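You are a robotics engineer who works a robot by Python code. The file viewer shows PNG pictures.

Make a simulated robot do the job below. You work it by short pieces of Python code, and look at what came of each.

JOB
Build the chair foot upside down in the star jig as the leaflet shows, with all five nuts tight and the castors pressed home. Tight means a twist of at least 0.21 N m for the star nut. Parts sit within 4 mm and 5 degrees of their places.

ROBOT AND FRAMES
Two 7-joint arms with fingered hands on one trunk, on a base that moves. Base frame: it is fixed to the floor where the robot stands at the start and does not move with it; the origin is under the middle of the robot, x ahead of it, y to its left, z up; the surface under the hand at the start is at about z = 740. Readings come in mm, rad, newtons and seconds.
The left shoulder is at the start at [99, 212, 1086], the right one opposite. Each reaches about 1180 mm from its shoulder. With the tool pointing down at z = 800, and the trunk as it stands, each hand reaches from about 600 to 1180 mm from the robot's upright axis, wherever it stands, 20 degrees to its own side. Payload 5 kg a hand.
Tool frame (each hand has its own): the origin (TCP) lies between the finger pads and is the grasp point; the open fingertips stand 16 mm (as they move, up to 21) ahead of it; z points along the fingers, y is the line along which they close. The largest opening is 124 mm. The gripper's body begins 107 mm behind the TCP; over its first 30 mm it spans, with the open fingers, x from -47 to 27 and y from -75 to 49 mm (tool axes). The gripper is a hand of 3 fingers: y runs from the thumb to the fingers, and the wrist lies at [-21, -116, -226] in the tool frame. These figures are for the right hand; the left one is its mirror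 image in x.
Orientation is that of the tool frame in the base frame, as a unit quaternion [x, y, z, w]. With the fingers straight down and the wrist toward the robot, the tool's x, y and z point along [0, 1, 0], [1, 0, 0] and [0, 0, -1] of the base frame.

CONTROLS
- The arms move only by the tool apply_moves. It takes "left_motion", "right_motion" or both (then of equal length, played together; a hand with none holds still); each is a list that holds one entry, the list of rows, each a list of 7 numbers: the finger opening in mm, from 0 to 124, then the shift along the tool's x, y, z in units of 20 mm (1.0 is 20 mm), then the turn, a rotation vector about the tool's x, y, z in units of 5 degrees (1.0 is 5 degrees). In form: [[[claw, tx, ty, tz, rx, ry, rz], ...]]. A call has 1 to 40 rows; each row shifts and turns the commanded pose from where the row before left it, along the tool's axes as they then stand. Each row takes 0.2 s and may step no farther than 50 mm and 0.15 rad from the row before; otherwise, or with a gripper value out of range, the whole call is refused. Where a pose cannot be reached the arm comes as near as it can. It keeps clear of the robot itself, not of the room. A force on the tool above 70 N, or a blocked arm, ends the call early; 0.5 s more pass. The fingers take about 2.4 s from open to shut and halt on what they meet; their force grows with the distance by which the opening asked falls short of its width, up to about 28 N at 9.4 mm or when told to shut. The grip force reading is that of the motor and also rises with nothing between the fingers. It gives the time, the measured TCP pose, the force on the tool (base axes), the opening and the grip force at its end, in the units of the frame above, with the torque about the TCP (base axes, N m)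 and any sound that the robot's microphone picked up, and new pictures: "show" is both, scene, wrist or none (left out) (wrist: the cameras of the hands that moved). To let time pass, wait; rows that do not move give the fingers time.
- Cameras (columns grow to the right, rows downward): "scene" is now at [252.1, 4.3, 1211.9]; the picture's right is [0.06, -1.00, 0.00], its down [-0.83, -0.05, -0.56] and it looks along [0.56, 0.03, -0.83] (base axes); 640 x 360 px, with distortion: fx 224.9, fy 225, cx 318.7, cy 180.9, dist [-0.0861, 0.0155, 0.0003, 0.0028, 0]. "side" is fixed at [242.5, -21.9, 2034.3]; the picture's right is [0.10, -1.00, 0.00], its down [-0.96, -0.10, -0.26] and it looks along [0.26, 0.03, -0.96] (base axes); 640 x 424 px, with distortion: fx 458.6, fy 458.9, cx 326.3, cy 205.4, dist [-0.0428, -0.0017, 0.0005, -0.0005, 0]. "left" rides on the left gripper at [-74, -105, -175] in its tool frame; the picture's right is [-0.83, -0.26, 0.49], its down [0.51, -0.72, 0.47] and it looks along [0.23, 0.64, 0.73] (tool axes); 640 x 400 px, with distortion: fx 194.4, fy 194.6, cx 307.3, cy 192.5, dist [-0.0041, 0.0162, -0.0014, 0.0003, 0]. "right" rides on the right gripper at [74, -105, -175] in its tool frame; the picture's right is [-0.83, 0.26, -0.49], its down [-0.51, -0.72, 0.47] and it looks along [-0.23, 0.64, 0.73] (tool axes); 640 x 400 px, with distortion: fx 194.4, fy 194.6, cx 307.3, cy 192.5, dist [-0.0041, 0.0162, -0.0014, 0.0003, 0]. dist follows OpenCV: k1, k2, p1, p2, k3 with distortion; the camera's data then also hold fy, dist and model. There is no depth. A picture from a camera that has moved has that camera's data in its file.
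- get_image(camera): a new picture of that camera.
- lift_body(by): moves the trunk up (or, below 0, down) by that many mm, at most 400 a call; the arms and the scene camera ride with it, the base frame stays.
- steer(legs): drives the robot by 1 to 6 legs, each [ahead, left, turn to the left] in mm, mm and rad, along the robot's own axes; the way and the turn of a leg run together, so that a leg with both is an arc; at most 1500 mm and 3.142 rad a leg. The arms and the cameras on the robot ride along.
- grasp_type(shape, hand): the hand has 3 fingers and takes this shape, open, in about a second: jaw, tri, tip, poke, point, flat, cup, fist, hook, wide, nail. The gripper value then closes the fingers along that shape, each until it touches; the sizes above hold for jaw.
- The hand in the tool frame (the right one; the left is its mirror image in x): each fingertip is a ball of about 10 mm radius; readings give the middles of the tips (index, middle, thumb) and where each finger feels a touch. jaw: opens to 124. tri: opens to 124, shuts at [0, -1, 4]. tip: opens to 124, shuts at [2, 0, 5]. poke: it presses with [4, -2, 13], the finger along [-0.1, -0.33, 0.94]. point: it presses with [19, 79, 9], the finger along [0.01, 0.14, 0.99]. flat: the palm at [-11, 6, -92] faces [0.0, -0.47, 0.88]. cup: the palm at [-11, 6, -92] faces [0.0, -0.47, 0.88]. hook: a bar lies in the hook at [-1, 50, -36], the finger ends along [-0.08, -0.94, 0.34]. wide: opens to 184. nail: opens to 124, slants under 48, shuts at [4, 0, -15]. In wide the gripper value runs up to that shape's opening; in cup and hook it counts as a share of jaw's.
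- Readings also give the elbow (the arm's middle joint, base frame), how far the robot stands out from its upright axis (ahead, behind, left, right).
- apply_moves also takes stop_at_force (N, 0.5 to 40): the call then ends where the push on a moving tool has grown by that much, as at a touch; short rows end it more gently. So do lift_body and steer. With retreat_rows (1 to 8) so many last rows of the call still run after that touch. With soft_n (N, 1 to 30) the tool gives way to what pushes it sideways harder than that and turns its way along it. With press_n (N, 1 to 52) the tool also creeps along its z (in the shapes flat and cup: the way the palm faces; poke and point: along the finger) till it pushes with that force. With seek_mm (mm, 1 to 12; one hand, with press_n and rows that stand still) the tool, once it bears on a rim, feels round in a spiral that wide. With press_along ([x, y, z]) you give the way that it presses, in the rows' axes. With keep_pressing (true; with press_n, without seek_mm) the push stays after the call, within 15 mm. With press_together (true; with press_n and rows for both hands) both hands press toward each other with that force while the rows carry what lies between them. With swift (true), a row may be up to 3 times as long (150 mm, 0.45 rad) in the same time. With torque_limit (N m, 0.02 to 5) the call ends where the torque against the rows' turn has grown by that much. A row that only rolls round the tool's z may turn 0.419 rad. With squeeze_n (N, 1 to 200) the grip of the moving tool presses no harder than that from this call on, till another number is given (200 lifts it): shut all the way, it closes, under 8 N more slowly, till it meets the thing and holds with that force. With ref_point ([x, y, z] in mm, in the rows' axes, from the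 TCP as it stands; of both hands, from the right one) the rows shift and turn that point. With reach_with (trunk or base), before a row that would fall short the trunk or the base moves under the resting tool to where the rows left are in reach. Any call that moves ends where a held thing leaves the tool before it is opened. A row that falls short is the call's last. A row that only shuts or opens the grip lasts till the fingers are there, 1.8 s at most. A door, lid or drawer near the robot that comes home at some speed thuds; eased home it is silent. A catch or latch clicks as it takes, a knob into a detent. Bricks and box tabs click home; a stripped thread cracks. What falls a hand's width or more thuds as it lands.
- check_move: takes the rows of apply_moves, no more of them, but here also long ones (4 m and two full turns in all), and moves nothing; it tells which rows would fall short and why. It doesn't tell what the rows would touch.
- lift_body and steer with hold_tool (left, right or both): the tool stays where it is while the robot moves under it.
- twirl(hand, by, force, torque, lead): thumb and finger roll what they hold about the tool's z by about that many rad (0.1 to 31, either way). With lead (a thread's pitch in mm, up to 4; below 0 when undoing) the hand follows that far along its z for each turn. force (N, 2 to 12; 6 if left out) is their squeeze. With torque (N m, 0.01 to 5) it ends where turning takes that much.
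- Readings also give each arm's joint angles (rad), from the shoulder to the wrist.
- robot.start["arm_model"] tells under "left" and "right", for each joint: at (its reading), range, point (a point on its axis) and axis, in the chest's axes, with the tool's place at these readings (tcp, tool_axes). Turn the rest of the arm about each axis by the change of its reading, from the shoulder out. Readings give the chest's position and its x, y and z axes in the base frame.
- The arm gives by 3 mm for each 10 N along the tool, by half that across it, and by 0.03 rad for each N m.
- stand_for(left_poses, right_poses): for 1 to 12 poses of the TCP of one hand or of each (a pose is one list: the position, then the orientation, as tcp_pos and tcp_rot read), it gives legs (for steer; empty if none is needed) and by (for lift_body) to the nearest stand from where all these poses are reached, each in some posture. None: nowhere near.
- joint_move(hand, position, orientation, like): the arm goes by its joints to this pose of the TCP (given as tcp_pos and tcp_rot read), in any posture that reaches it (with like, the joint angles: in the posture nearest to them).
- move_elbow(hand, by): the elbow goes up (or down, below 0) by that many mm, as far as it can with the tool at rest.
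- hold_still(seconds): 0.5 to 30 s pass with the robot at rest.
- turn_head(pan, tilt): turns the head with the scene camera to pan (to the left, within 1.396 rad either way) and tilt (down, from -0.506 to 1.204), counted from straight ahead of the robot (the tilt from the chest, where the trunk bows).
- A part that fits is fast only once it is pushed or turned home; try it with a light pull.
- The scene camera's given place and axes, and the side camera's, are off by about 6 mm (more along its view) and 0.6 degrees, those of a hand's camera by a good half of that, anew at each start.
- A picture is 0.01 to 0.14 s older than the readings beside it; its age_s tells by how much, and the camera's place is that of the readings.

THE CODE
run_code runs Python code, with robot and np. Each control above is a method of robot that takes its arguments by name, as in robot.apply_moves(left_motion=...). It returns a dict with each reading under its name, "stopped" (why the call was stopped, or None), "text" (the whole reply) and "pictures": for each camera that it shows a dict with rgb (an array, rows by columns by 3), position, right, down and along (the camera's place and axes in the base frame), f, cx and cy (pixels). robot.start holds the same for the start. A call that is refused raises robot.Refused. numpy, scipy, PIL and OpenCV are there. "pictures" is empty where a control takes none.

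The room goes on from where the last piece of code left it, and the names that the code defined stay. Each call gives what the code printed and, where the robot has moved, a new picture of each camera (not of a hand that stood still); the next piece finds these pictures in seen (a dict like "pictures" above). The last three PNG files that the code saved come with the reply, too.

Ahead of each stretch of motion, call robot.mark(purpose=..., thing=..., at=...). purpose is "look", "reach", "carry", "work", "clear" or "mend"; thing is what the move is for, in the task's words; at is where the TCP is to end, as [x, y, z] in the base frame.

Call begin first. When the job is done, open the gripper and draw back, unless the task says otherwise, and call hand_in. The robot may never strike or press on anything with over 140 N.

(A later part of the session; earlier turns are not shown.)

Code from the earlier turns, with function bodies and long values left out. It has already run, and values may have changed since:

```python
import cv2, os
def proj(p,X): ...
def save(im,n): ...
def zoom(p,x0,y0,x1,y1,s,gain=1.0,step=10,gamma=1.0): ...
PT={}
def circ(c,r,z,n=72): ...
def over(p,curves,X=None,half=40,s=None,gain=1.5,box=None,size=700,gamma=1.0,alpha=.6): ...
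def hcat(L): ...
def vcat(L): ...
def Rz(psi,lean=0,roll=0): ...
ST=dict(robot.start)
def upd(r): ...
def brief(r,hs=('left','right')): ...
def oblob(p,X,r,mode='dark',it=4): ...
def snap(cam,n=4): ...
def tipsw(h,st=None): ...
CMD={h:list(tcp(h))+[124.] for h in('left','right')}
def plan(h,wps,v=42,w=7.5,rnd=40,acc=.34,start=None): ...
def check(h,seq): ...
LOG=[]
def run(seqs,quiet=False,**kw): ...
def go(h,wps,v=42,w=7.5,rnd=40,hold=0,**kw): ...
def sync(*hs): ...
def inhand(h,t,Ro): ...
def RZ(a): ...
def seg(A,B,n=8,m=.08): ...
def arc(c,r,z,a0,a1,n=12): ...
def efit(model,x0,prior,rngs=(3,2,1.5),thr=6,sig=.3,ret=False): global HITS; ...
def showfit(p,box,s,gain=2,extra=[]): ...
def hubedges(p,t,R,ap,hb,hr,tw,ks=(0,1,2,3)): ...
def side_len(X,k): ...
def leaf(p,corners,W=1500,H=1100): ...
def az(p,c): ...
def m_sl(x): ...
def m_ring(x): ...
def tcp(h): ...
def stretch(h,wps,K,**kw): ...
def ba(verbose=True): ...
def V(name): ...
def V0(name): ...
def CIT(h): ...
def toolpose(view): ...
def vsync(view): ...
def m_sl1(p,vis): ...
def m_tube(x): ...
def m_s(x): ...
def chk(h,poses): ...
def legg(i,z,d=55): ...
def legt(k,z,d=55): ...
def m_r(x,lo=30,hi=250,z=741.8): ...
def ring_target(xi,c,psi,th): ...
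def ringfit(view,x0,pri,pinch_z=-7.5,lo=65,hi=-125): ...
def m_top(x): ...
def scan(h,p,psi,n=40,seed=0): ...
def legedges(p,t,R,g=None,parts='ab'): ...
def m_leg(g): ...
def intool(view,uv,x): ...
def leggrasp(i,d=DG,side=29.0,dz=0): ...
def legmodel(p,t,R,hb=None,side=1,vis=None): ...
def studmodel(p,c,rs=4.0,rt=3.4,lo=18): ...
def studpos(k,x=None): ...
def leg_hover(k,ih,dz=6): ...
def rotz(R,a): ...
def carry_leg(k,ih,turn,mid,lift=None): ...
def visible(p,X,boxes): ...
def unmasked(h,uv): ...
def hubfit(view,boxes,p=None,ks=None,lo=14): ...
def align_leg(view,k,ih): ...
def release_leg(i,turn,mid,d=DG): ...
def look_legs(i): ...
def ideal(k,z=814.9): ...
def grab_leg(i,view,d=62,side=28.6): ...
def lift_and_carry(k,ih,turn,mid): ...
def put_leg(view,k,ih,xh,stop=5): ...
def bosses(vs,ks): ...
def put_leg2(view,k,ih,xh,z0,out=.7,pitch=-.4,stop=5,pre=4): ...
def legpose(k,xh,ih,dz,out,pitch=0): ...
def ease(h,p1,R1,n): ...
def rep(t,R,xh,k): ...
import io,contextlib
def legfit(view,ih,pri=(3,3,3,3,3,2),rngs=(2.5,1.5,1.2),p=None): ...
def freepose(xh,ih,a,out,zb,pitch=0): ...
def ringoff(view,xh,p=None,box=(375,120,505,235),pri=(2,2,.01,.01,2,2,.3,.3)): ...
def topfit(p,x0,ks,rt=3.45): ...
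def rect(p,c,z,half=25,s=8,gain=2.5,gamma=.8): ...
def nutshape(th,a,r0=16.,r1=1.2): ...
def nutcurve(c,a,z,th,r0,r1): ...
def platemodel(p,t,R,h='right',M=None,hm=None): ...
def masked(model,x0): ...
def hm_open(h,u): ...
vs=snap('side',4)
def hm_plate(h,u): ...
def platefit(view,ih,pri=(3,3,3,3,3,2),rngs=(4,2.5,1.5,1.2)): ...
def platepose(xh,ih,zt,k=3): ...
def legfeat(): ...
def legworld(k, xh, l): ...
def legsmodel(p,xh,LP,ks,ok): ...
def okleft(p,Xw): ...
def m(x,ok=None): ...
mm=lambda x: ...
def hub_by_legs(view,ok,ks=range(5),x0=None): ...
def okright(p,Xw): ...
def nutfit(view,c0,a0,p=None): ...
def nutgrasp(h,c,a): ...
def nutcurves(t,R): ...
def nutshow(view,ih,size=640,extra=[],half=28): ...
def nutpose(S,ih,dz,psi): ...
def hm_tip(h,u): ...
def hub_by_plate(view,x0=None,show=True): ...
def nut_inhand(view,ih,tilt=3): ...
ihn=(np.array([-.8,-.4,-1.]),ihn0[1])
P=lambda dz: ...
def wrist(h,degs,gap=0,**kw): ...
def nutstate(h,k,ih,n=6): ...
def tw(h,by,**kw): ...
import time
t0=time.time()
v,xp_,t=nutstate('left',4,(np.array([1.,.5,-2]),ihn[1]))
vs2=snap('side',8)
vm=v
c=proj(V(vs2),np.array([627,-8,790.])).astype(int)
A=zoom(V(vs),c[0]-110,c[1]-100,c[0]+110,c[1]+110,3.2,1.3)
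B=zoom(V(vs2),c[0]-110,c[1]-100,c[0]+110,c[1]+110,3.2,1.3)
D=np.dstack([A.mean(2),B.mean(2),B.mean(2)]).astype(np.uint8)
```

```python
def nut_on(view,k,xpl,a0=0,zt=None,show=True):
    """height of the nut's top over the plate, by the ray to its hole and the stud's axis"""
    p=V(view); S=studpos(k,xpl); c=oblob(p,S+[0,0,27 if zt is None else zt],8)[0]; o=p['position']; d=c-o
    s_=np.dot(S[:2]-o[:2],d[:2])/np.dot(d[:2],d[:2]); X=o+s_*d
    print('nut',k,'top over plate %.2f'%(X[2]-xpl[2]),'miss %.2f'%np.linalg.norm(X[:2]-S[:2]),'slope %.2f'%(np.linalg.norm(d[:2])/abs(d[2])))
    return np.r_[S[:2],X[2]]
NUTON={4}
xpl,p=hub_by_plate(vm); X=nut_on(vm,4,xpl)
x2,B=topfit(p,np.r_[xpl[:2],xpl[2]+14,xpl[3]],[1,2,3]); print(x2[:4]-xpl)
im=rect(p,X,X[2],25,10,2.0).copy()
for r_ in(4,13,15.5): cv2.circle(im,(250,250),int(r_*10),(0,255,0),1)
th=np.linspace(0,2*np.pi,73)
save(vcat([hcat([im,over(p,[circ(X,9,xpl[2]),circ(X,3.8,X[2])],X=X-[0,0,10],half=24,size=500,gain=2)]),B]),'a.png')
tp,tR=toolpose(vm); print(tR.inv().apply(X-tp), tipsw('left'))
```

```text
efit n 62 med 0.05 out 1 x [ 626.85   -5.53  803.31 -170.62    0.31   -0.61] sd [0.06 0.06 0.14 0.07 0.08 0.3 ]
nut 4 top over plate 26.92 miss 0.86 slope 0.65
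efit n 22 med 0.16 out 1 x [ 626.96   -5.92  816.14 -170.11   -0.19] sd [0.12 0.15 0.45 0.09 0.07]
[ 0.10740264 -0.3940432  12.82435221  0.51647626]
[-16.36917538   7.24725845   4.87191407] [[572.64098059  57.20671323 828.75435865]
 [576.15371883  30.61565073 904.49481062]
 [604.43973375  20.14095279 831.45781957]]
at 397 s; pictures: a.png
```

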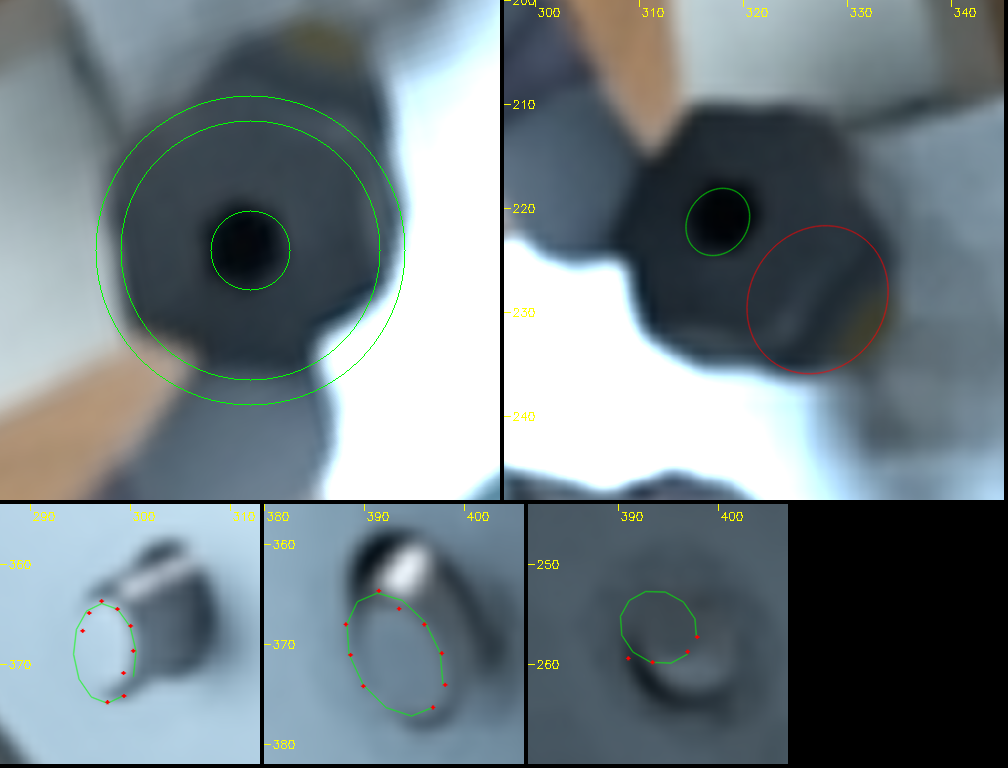

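```python
vsync(vm); p_,R_,_=CMD['left']; CMD['left'][2]=34
def nutgrip(h,X,psi): R=Rz(psi); return np.array([X[0],X[1],X[2]-1.5])-R.apply([1 if h=='right' else -1,-.3,0]),R
gp,gR=nutgrip('left',X,-130)
s=plan('left',[(p_+[0,0,16],R_,42,8),(gp+[0,0,20],rotz(gR,-6),None),(gp+[0,0,9],gR,None,8),(gp,gR,None,5)],w=8,rnd=[6,8,4])
print(len(s),check('left',s).split('\n')[0])
robot.mark(purpose='mend',thing='star nut',at=gp.tolist())
r=run({'left':s}); v,xp_,t=nutstate('left',4,(np.array([-1,0,-1.5]),ihn[1])); X=nut_on(v,4,xp_); tp,tR=toolpose(v); print(tR.inv().apply(X-tp))
```

```text
vsync [1.1 1.1 1.4] [ 0.04 -0.11 -0.14]
19 every row is in reach
t 403.5 stopped None
left [594.9  55.  827.5] yaw -130.39 tilt [-0.28  0.23] F [0.2, -0.9, 0.8] T [0.0, -0.01, -0.04] gap 38.9 gf 0.0
   q [1.705, 0.665, -1.689, 1.667, 1.995, -1.166, -1.45] elb [444.8, 478.5, 1175.4] tips [[-0.5, 30.9, 5.7], [11.3, -4.4, -57.0], [0.0, -32.3, 3.9]]
   err [-0.33 -0.76 -1.23] [ 0.23  0.28 -0.39]
    ["left joints allow a turn about the tool's z of: [2.094, -3.665]"]
efit n 34 med 0.06 out 0 x [ 626.58   -4.85  802.27 -170.67    0.      0.  ] sd [0.11 0.16 0.27 0.1  0.5  0.5 ]
efit n 18 med 0.06 out 0 x [ 0.91 -1.68  0.55  0.24  0.1 ] sd [0.16 0.17 1.24 0.57 0.12]
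top rel. stud tip [ 0.84 -0.24 12.72] tilt [-0.2 -0.6] ih [-0.09 -1.68 -1.5 ]
nut 4 top over plate 27.19 miss 0.89 slope 0.73
[-0.88650862 -1.32290824 -1.95841323]
at 403 s; pictures: scene, left, side, a.png
```

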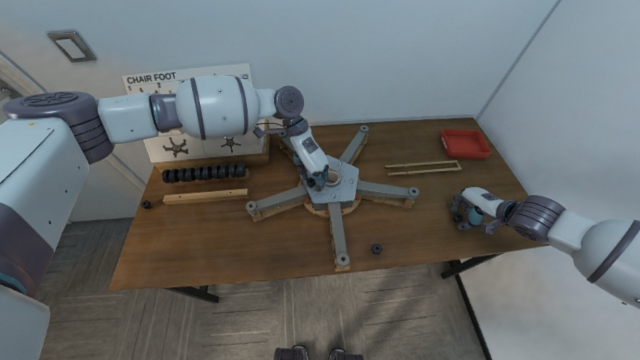

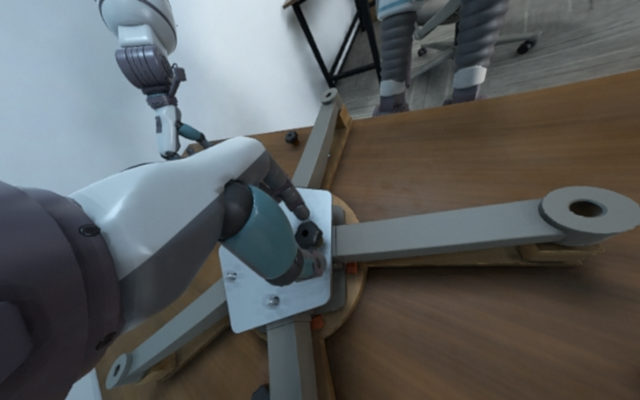

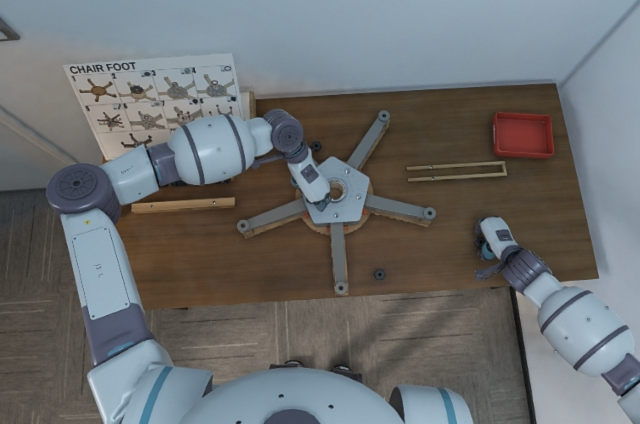

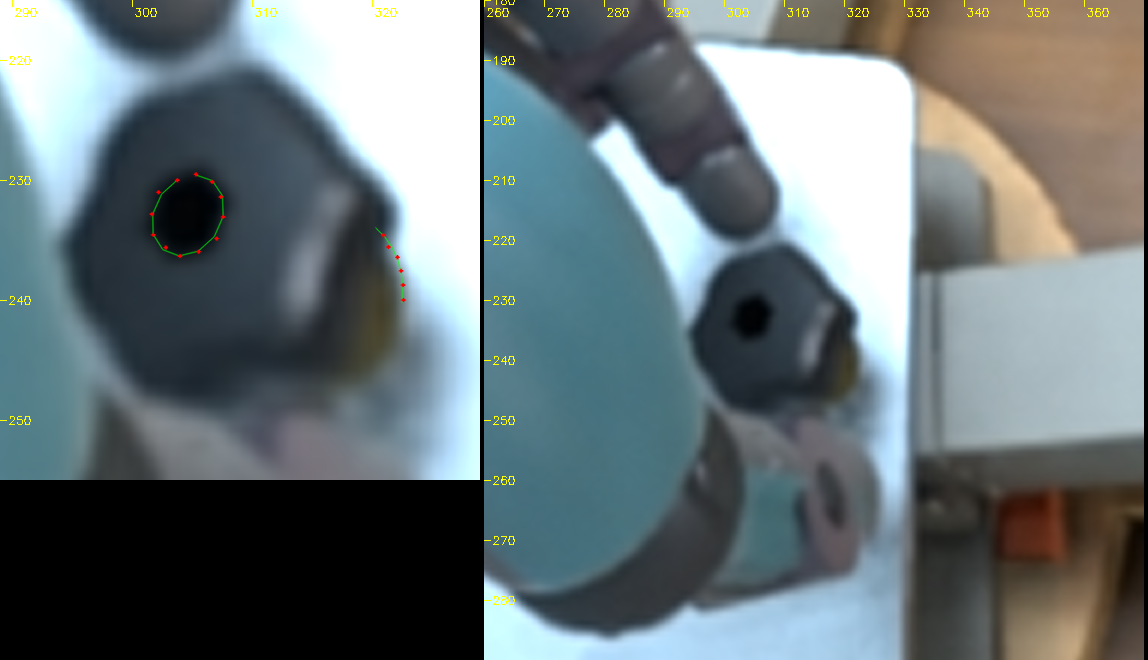

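```python
vn_before=v
robot.mark(purpose='work',thing='star nut',at=tcp('left')[0].tolist())
r=robot.apply_moves(left_motion=[[[0,0,-.04,0,0,0,0],[0,0,0,0,0,0,0]]],squeeze_n=200); brief(r,['left']); print(ST['left_touch'])
r=wrist('left',[1.5]+[2.5]*10,torque_limit=.3)
v,xp_,t=nutstate('left',4,(np.array([-1,0,-1.5]),ihn[1]))
def nutrect(view,k,xp_=None,zt=27):
    p=V(view)
    if xp_ is None:
        with contextlib.redirect_stdout(io.StringIO()): xp_,_=hub_by_plate(view)
    c=oblob(p,studpos(k,xp_)+[0,0,zt],8)[0]; im=rect(p,c,c[2],22,10,2.2).copy()
    for a_ in range(0,360,30): cv2.line(im,(int(220-170*np.sin(np.radians(a_))),int(220-170*np.cos(np.radians(a_)))),(int(220-200*np.sin(np.radians(a_))),int(220-200*np.cos(np.radians(a_)))),(0,255,0),1)
    return im
save(hcat([nutrect(vn_before,4),nutrect(v,4)]),'b.png')
```

```text
t 405.0 stopped None
left [595.5  54.8 828.3] yaw -129.88 tilt [-0.32  0.12] F [-1.1, 0.4, 0.8] T [-0.03, 0.0, 0.17] gap 24.1 gf 28.9
   q [1.703, 0.665, -1.688, 1.665, 1.993, -1.161, -1.447] elb [444.2, 479.1, 1173.0] tips [[-1.8, 19.9, 5.6], [12.6, -3.0, -66.0], [-1.6, -24.0, 3.1]]
[[-3.8, 14.3, 4.7], None, [1.9, -17.0, 3.1]]
t 407.6 stopped None
left [591.8  57.8 825.3] yaw -156.33 tilt [-0.19  0.13] F [-6.7, 7.8, -0.8] T [-0.06, 0.04, 0.2] gap 20.7 gf 28.0
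   q [1.728, 0.562, -1.714, 1.58, 2.009, -1.417, -1.808] elb [469.1, 438.0, 1176.2] tips [[-6.8, 14.3, 4.4], [11.2, -2.6, -70.8], [-10.9, -17.0, 1.7]]
    ['left_touch: [[-6.3, 8.1, 4.0], -, [-5.8, -11.2, 2.0]]', "left joints allow a turn about the tool's z of: [1.571, -4.189]"]
efit n 38 med 0.08 out 0 x [ 626.08   -7.62  802.46 -170.72    0.37   -0.08] sd [0.12 0.21 0.3  0.1  0.35 0.5 ]
efit n 15 med 0.19 out 2 x [-1.06  0.74 -4.32  4.97  1.06] sd [0.29 0.31 1.78 0.9  0.22]
top rel. stud tip [-4.97  5.34 10.68] tilt [2.3 6.2] ih [-2.06  0.74 -1.5 ]
at 408 s; pictures: scene, left, side, a.png, b.png
```

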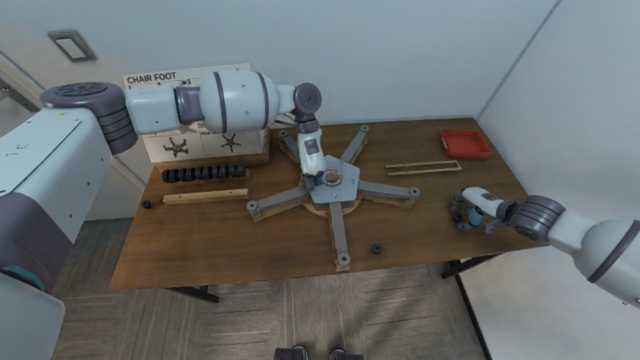

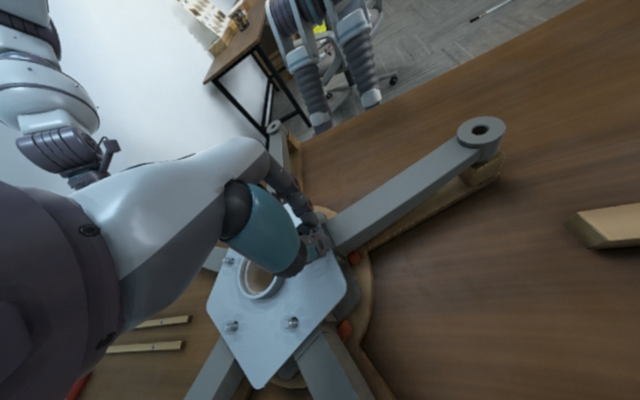

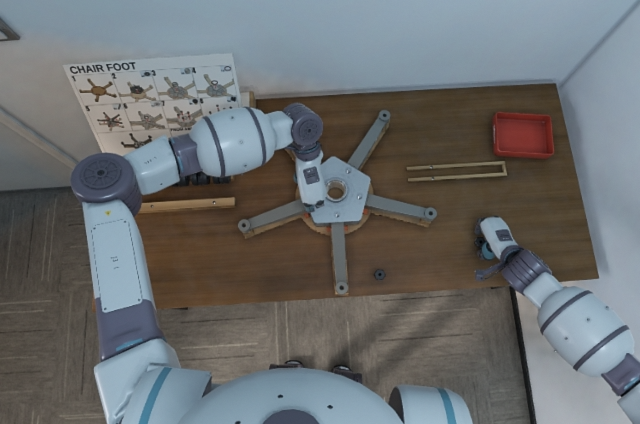

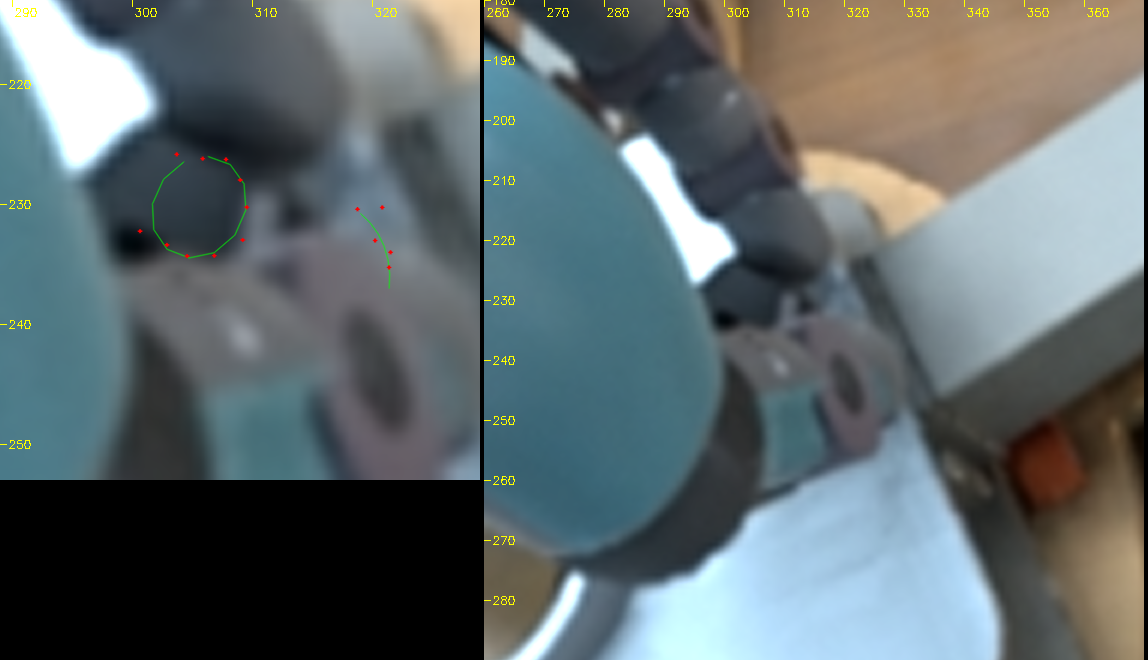

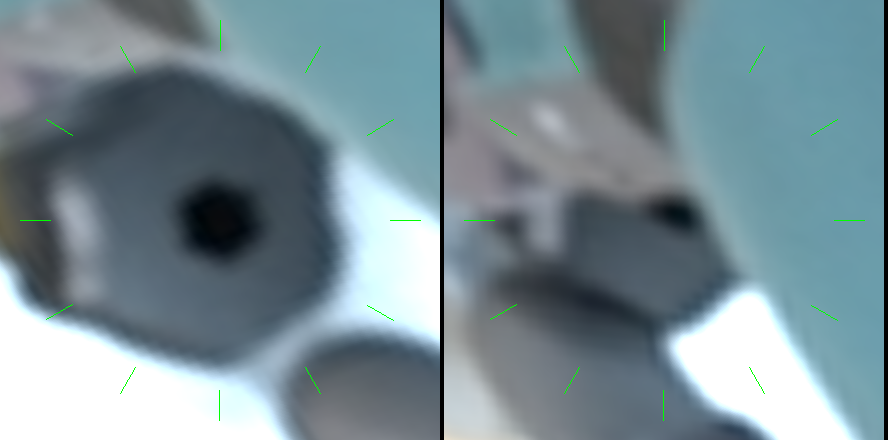

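```python
robot.mark(purpose='mend',thing='star nut',at=[594,55,852])
sync('left'); p_,R_,_=CMD['left']
r=run({'left':[(p_,R_,40)]}); sync('left'); CMD['left'][2]=40
p_,R_,_=CMD['left']
r=go('left',[(p_+[0,0,14],R_,44,8),([594.3,54.8,853],Rz(-137),None,10)],rnd=8)
r=robot.grasp_type(shape='tri',hand='left'); brief(r,['left']); sync('left')
v=snap('left',6); xpl,p=hub_by_plate(v); X=nut_on(v,4,xpl); tp,tR=toolpose(v); print(tR.inv().apply(X-tp)); vt=v
save(hcat([nutrect(vn_before,4),nutrect(v,4,xpl)]),'b.png')
```

```text
t 409.7 stopped None
left [591.8  57.7 824.5] yaw -156.33 tilt [-0.19  0.13] F [-0.2, 0.1, -0.1] T [-0.02, -0.01, -0.01] gap 41.8 gf 0.0
   q [1.728, 0.562, -1.712, 1.578, 2.007, -1.417, -1.808] elb [469.1, 438.0, 1176.2] tips [[-0.9, 31.9, 5.3], [12.2, -4.0, -57.4], [0.5, -30.9, 4.1]]
   err [ 0.  -0.1 -0.8] [0. 0. 0.]
    ["left joints allow a turn about the tool's z of: [1.571, -4.189]"]
t 412.4 stopped None
left [596.8  51.7 855.2] yaw -137.65 tilt [-0.21  0.09] F [0.2, 0.1, -0.3] T [0.01, -0.01, -0.01] gap 42.5 gf 0.0
   q [1.74, 0.641, -1.672, 1.655, 2.026, -1.265, -1.532] elb [453.9, 467.9, 1186.9] tips [[-0.9, 31.9, 5.3], [12.2, -4.0, -57.4], [0.1, -32.6, 3.9]]
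   err [ 2.5 -3.1  2.2] [ 0.09  0.21 -0.65]
    ["left joints allow a turn about the tool's z of: [1.92, -3.84]"]
t 413.3 stopped None
left [596.7  51.7 855.2] yaw -137.65 tilt [-0.21  0.09] F [-0.5, -0.1, -0.4] T [-0.01, 0.0, 0.0] gap 118.7 gf 0.1
   q [1.74, 0.641, -1.672, 1.655, 2.026, -1.267, -1.532] elb [453.9, 467.9, 1186.9] tips [[-12.2, 70.2, 4.3], [13.4, 64.7, 5.3], [-0.6, -71.7, 1.6]]
efit n 40 med 0.11 out 0 x [ 626.61   -8.33  802.78 -170.35    0.      0.  ] sd [0.11 0.17 0.31 0.12 0.5  0.5 ]
nut 4 top over plate 27.16 miss 1.44 slope 0.65
[-1.97619846  2.46518011 26.16496449]
at 413 s; pictures: scene, left, side, b.png
```

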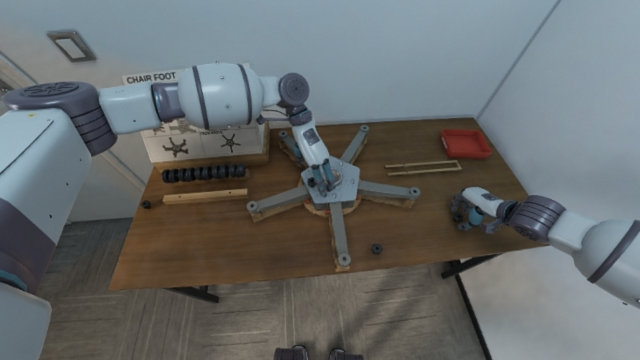

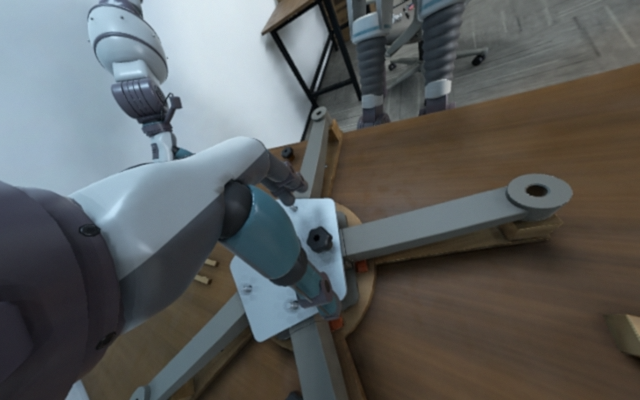

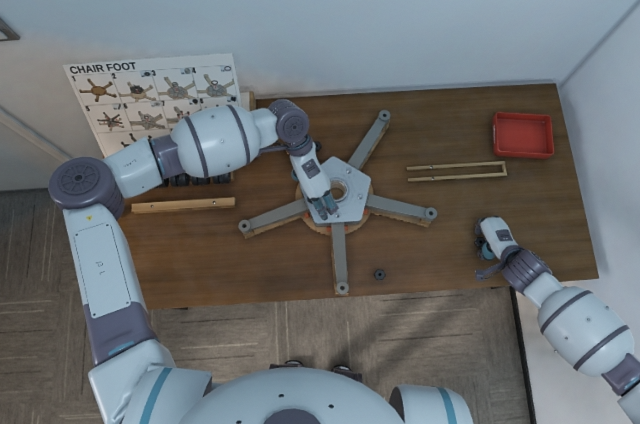

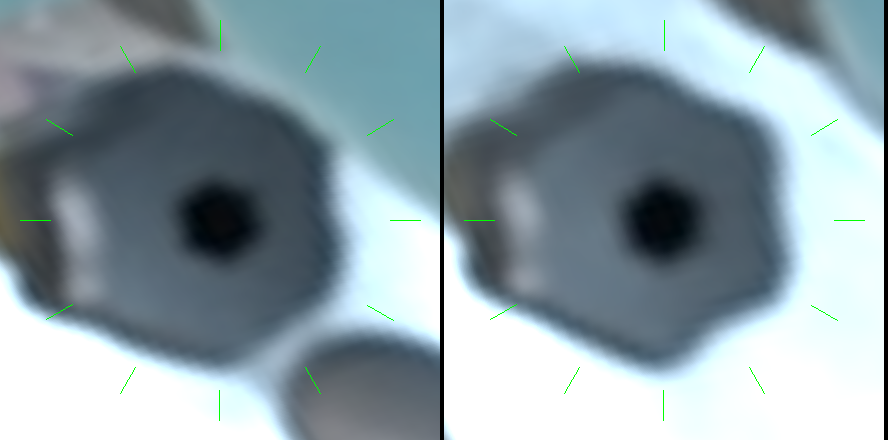

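```python
vsync(vt); CMD['left'][2]=118
def trigrip(h,X,psi): R=Rz(psi); return np.array([X[0],X[1],X[2]-1.5])-R.apply([0,-1.,0]),R
gp,gR=trigrip('left',X,-135)
s=plan('left',[(gp+[0,0,16],gR,52,2.2),(gp,gR,40,5)],rnd=3); print(len(s))
robot.mark(purpose='reach',thing='star nut',at=gp.tolist())
r=run({'left':s}); v=snap('left',6); xpl,p=hub_by_plate(v); X=nut_on(v,4,xpl); tp,tR=toolpose(v); print(tR.inv().apply(X-tp)); vt2=v
save(over(p,[(t_,0) for t_ in tipsw('left')],box=(260,180,360,290),size=700,gain=1.8),'a.png')
```

```text
vsync [0.7 2.1 0.9] [0.02 0.1  0.03]
10
t 415.9 stopped None
left [593.8  51.4 828.4] yaw -134.77 tilt [0.04 0.11] F [-0.1, 0.5, -0.7] T [-0.01, -0.02, -0.02] gap 40.4 gf 0.1
   q [1.71, 0.646, -1.689, 1.655, 2.0, -1.204, -1.511] elb [452.4, 472.6, 1173.5] tips [[-11.7, 28.8, 5.3], [11.8, 31.3, 5.1], [0.3, -31.1, 4.0]]
   err [ 0.38 -1.57 -0.05] [ 0.11 -0.04  0.23]
    ["left joints allow a turn about the tool's z of: [2.094, -3.84]"]
efit n 39 med 0.10 out 1 x [ 626.01  -10.    802.54 -170.42    0.      0.  ] sd [0.13 0.2  0.34 0.11 0.5  0.5 ]
nut 4 top over plate 27.11 miss 0.98 slope 0.74
[ 0.08569562 -1.77604752 -1.50496635]
at 416 s; pictures: scene, left, side, a.png
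```

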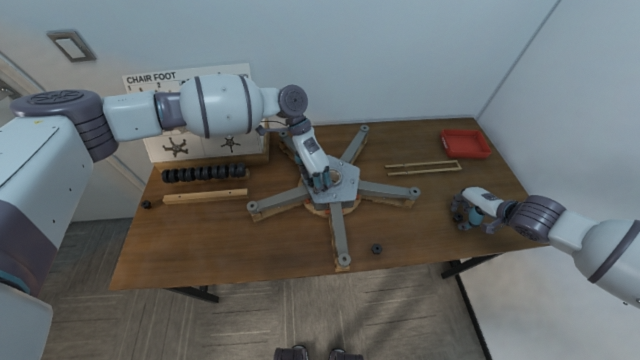

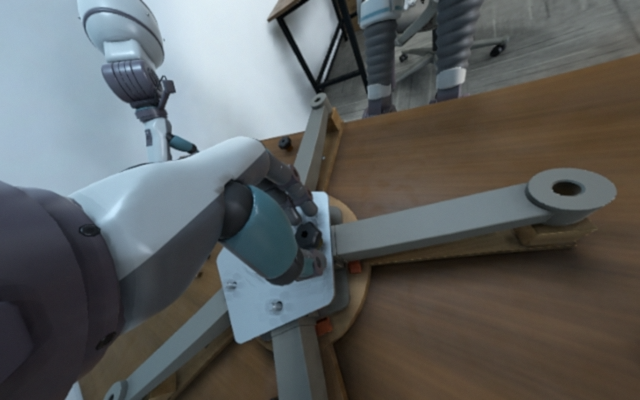

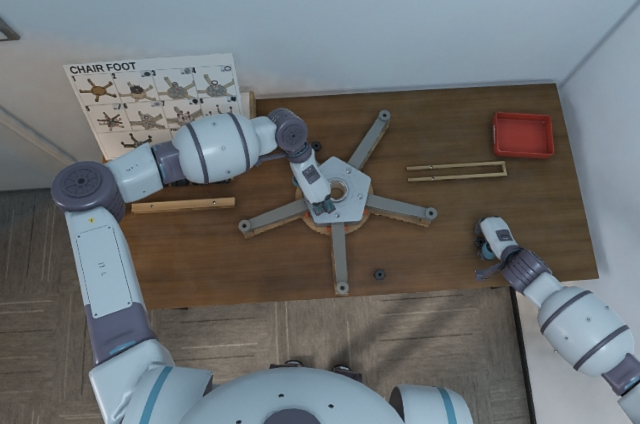

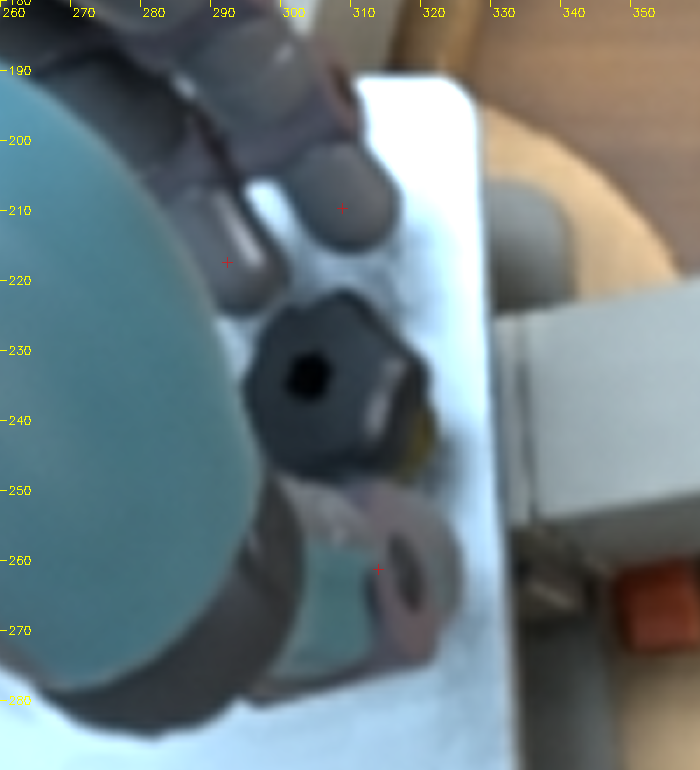

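```python
robot.mark(purpose='work',thing='star nut',at=tcp('left')[0].tolist())
r=robot.apply_moves(left_motion=[[[34,0,-.14,0,0,0,0],[0,0,0,0,0,0,0],[0,0,0,0,0,0,0]]],squeeze_n=200); brief(r,['left']); print(ST['left_touch'])
T0=ST['left_torque'][2]
r=wrist('left',[1]+[2]*8,torque_limit=float(np.clip(.3-T0,.05,.4)),ref_point=[0,1.5,0])
v=snap('left',6); p=V(v); save(hcat([over(p,[(t_,0) for t_ in tipsw('left')],box=(260,180,360,290),size=700,gain=1.8),nutrect(v,4)]),'a.png')
```

```text
t 417.6 stopped None
left [595.4  52.4 828.3] yaw -134.67 tilt [ 0. -0.] F [-0.2, 0.2, -0.2] T [0.02, -0.04, 0.02] gap 19.5 gf 28.9
   q [1.71, 0.648, -1.688, 1.649, 2.002, -1.208, -1.517] elb [449.6, 471.9, 1173.5] tips [[-12.7, 15.7, 3.5], [12.5, 17.9, 4.1], [-1.0, -20.9, 2.5]]
[[-8.3, 10.4, 5.0], [10.9, 12.6, 3.9], [2.0, -13.9, 3.9]]
t 420.1 stopped stopped in row 8 (left hand): the torque grew by the amount asked; the commanded pose is now the measured one
left [596.1  53.2 829.6] yaw -146.46 tilt [-0.01 -0.26] F [0.4, 0.6, 0.2] T [0.01, 0.02, 0.34] gap 18.1 gf 28.0
   q [1.719, 0.597, -1.696, 1.602, 2.014, -1.325, -1.682] elb [458.7, 451.7, 1174.3] tips [[-13.0, 16.7, 5.3], [12.8, 17.2, 3.2], [-4.0, -21.1, 3.6]]
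    ['left_touch: [[-8.8, 10.7, 5.0], [10.4, 10.9, 4.3], [0.0, -14.6, 2.8]]', "left joints allow a turn about the tool's z of: [1.745, -4.014]", 'stopped in row 8 (left hand): the torque grew by the amount asked; the commanded pose is now the measured one']
at 420 s; pictures: scene, left, side, a.png
```

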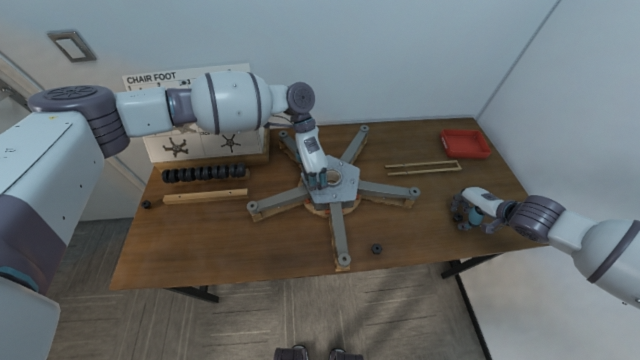

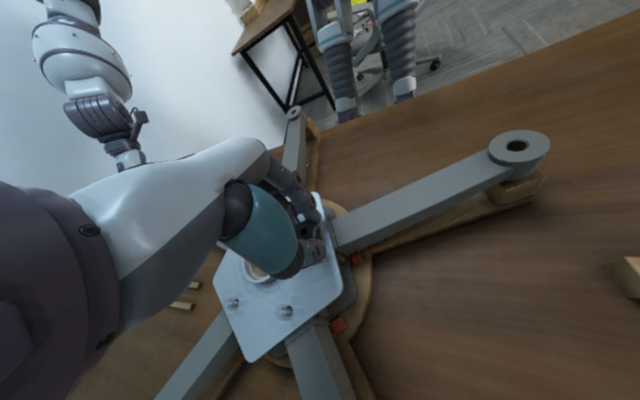

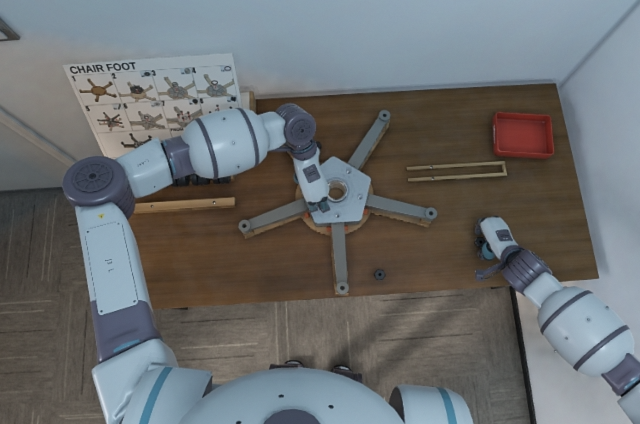

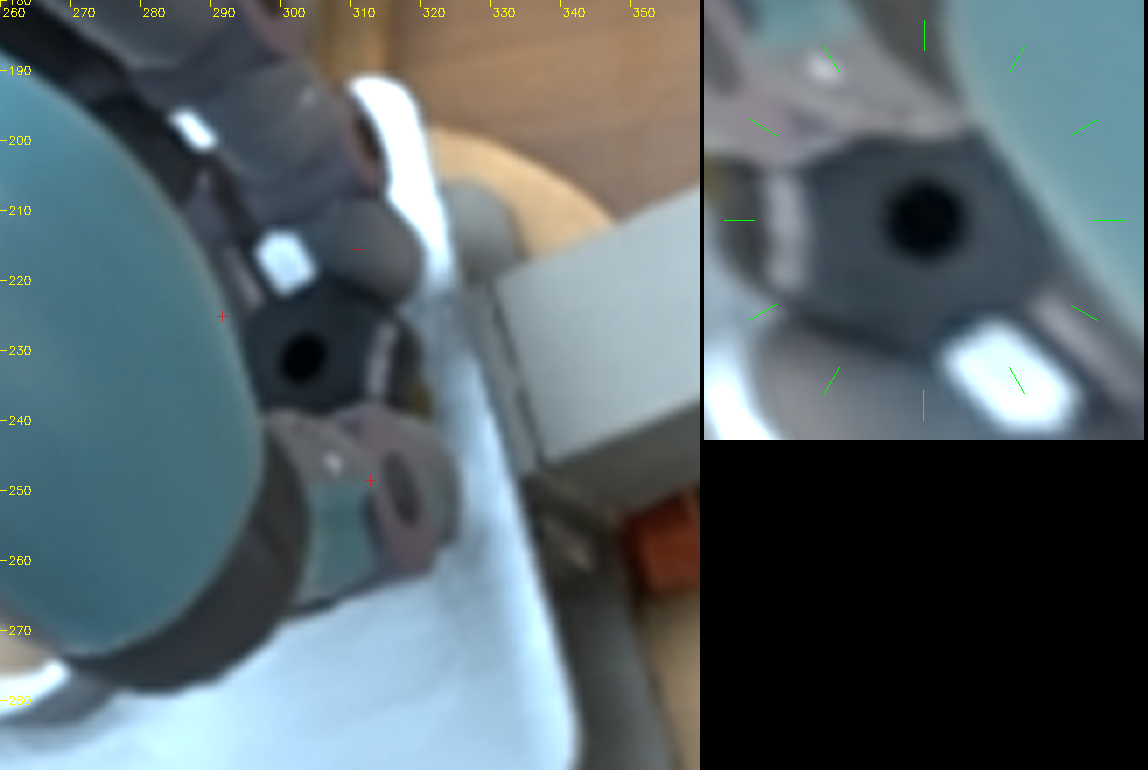

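```python
TIGHT={4:.34}
vr=snap('right',6); p=V(vr); c2=oblob(p,PT['NE'],8)[0]; tp,tR=toolpose(vr); ihE=(tR.inv().apply(c2-tp),tR.inv()*RZ(7)); print(ihE[0])
sync('left'); sync('right')
robot.mark(purpose='clear',thing='star nut',at=(tcp('left')[0]+[0,0,35]).tolist())
pl_,Rl_,_=CMD['left']; pr_,Rr_,_=CMD['right']
r=run({'left':[(pl_,Rl_,42)]})
robot.mark(purpose='reach',thing='star nut',at=pr_.tolist())
r=run({'right':[(pr_,Rr_,0)]*2},squeeze_n=10)
vr2=snap('right',6)
T=[]
for v_ in(vr,vr2):
    t,R,ih_,im=nut_inhand(v_,ihE); T.append(hcat([im,nutshow(v_,ihE,480)])); print(ih_[0].round(2),(ih_[0]+ih_[1].apply([0,0,-26])).round(2))
save(vcat(T),'a.png')
```

```text
[-0.44700416  0.33485277 -1.61056693]
t 421.5 stopped None
left [596.1  53.1 829.6] yaw -146.97 tilt [ 0.09 -0.31] F [0.2, -0.7, 0.5] T [-0.02, -0.01, -0.04] gap 43.3 gf 0.0
   q [1.719, 0.595, -1.698, 1.6, 2.014, -1.328, -1.689] elb [460.6, 450.0, 1174.2] tips [[-13.1, 30.5, 5.0], [11.9, 31.0, 5.3], [-1.0, -33.1, 3.1]]
   err [ 0.  -0.1  0. ] [-0.05 -0.1  -0.51]
    ["left joints allow a turn about the tool's z of: [1.745, -4.014]"]
t 422.9 stopped None
right [ 532.2 -432.7  762.6] yaw 7.22 tilt [0.16 0.01] F [0.0, 0.2, 0.2] T [-0.02, 0.03, -0.01] gap 29.7 gf 9.7
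   q [0.325, 1.401, -0.522, 2.075, 0.572, -0.637, 0.862] elb [84.3, -681.0, 1180.3] tips [[1.8, 24.2, 5.4], [-13.2, -4.0, -63.4], [0.3, -23.2, 3.0]]
   err [ 0.   0.  -0.2] [-0.09  0.08 -0.  ]
    ['right_touch: [[0.6, 16.4, 4.7], -, [-0.2, -14.2, 3.2]]', "right joints allow a turn about the tool's z of: [1.571, -0.349]"]
efit n 14 med 0.09 out 0 x [ 0.2   0.14 -1.99  7.66  0.27] sd [0.17 0.17 1.68 0.92 0.12]
[-0.25  0.47 -1.61] [ 3.16  1.3  24.15]
efit n 15 med 0.18 out 0 x [-0.19  3.67  0.87 -0.1   0.3 ] sd [0.18 0.2  2.82 1.   0.15]
[-0.64  4.01 -1.61] [-0.74  3.54 24.39]
at 423 s; pictures: scene, right, left, side, a.png
```

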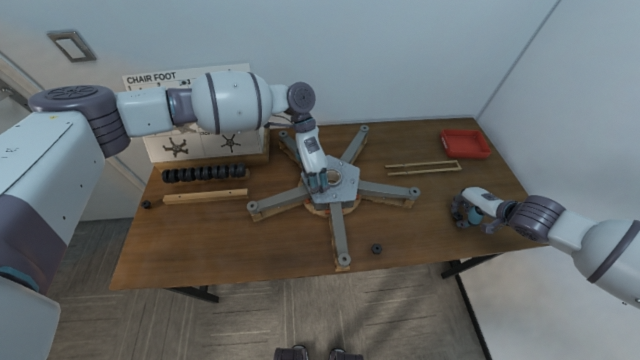

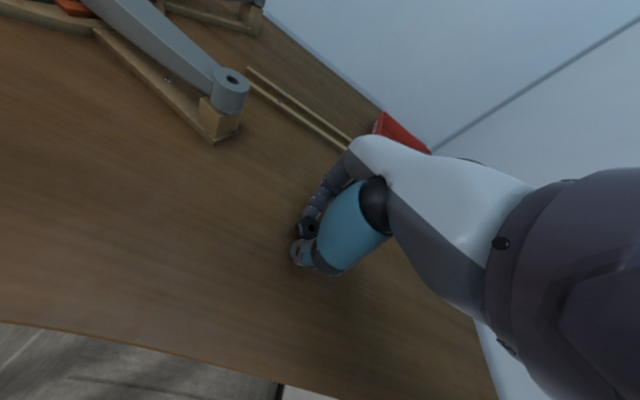

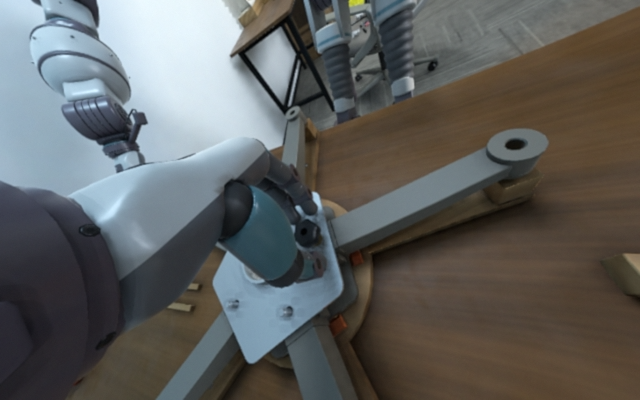

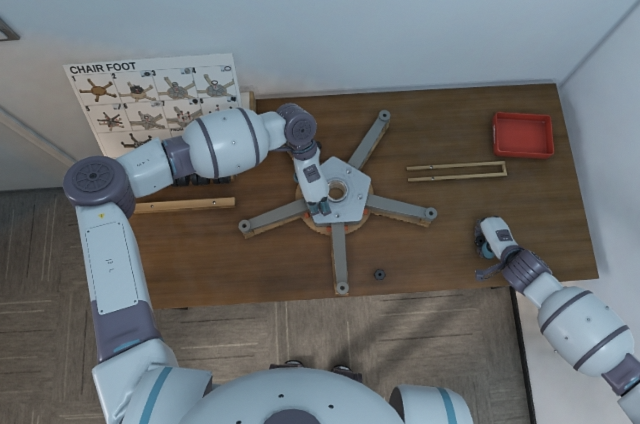

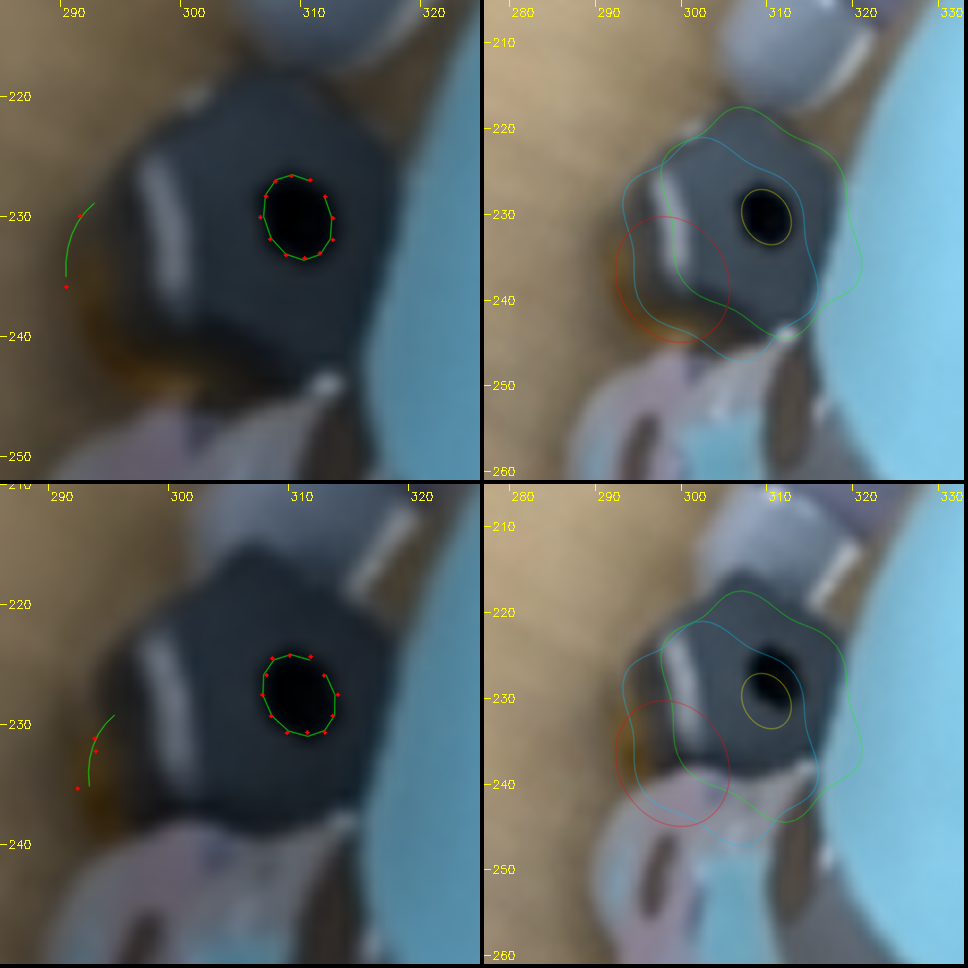

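```python
ihE2=(np.array([-.6,3.8,-1.6]),ihE[1])
XG2=np.array([627.0,-8.3,816.3,-170.6])
sync('left'); CMD['left'][2]=42; vsync(vr2)
p_,R_,_=CMD['left']; hl=np.array([505,634,803.])
sl=plan('left',[(p_+[0,0,38],None,None,14),(hl+[0,-45,62],Rz(-70),None),(hl,Rz(-67),None,16)],v=40,rnd=[16,40])
pe,Re=nutpose(studpos(1,XG2),ihE2,4.5,35); p_,R_,_=CMD['right']
sr=plan('right',[(p_+[0,0,14],None,None,9),(p_+[4,20,102],rotz(R_,2),None,26),(pe+[-6,-35,22],rotz(Re,-2),None),(pe+[0,0,10],Re,None,20),(pe,Re,None,6)],v=36,w=7.5,rnd=[8,50,30,8])
print(len(sl),len(sr),check('left',sl).split('\n')[0],check('right',sr).split('\n')[0],[(int(a_[0][1]),int(a_[0][2])) for a_ in sr])
robot.mark(purpose='carry',thing='star nut',at=pe.tolist())
r=run({'left':sl,'right':sr})
vh=snap('right',8); xpl,p=hub_by_plate(vh); A=showfit(p,(120,110,350,330),4,1.2)
t,R,ih_,im=nut_inhand(vh,ihE2,tilt=2); print(ih_[0].round(2),(ih_[0]+ih_[1].apply([0,0,-26])).round(2))
save(vcat([A,hcat([im,nutshow(vh,ihE2,480)])]),'a.png'); print('foot',t+R.apply([0,0,-26]),'stud',studpos(1,xpl)+[0,0,13.5])
```

```text
vsync [0.  1.6 1.4] [0.12 0.03 0.16]
23 19 every row is in reach every row is in reach [(-431, 769), (-430, 778), (-427, 792), (-422, 815), (-414, 839), (-397, 857), (-367, 866), (-333, 866), (-299, 866), (-265, 866), (-231, 866), (-197, 866), (-163, 866), (-131, 866), (-110, 864), (-92, 859), (-81, 854), (-79, 849), (-79, 845)]
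t 428.0 stopped None
left [503.  636.1 802.2] yaw -66.93 tilt [0.09 0.14] F [-0.9, 1.1, 0.0] T [0.0, 0.02, 0.01] gap 43.3 gf 0.1
   q [1.482, 1.541, -1.63, 1.484, 2.386, -0.939, -1.684] elb [102.1, 690.4, 1258.0] tips [[-13.1, 30.5, 5.0], [11.9, 31.0, 5.3], [-0.7, -31.9, 2.7]]
right [612.4 -78.3 843.1] yaw 34.82 tilt [ 0.1  -0.05] F [0.7, -0.2, -0.2] T [-0.04, -0.02, 0.0] gap 27.6 gf 4.4
   q [0.922, 0.71, -0.799, 2.107, 0.66, -1.257, 0.384] elb [270.6, -503.0, 963.7] tips [[1.8, 24.2, 5.4], [-11.8, -2.8, -68.5], [-0.1, -23.8, 3.9]]
   err [-2.   2.1 -0.8] [ 0.14 -0.09  0.07]
   err [-0.68  0.9  -2.09] [-0.24 -0.04 -0.18]
    ['right_touch: [[-0.3, 15.9, 5.0], -, [-1.0, -15.6, 4.7]]', "left joints allow a turn about the tool's z of: [1.92, -0.698]", "right joints allow a turn about the tool's z of: [1.222, -3.665]"]
efit n 64 med 0.14 out 2 x [ 626.59   -9.97  802.02 -170.47   -0.62    0.  ] sd [0.11 0.14 0.24 0.11 0.18 0.26]
efit n 17 med 0.09 out 0 x [-0.37 -1.15  0.19 -0.13  0.18] sd [0.17 0.18 1.64 0.74 0.12]
[-0.97  2.65 -1.6 ] [-1.08  2.5  24.4 ]
foot [614.82929622 -78.32191314 818.8175131 ] stud [616.28024374 -79.20407469 815.51736653]
at 428 s; pictures: scene, right, left, side, a.png
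```

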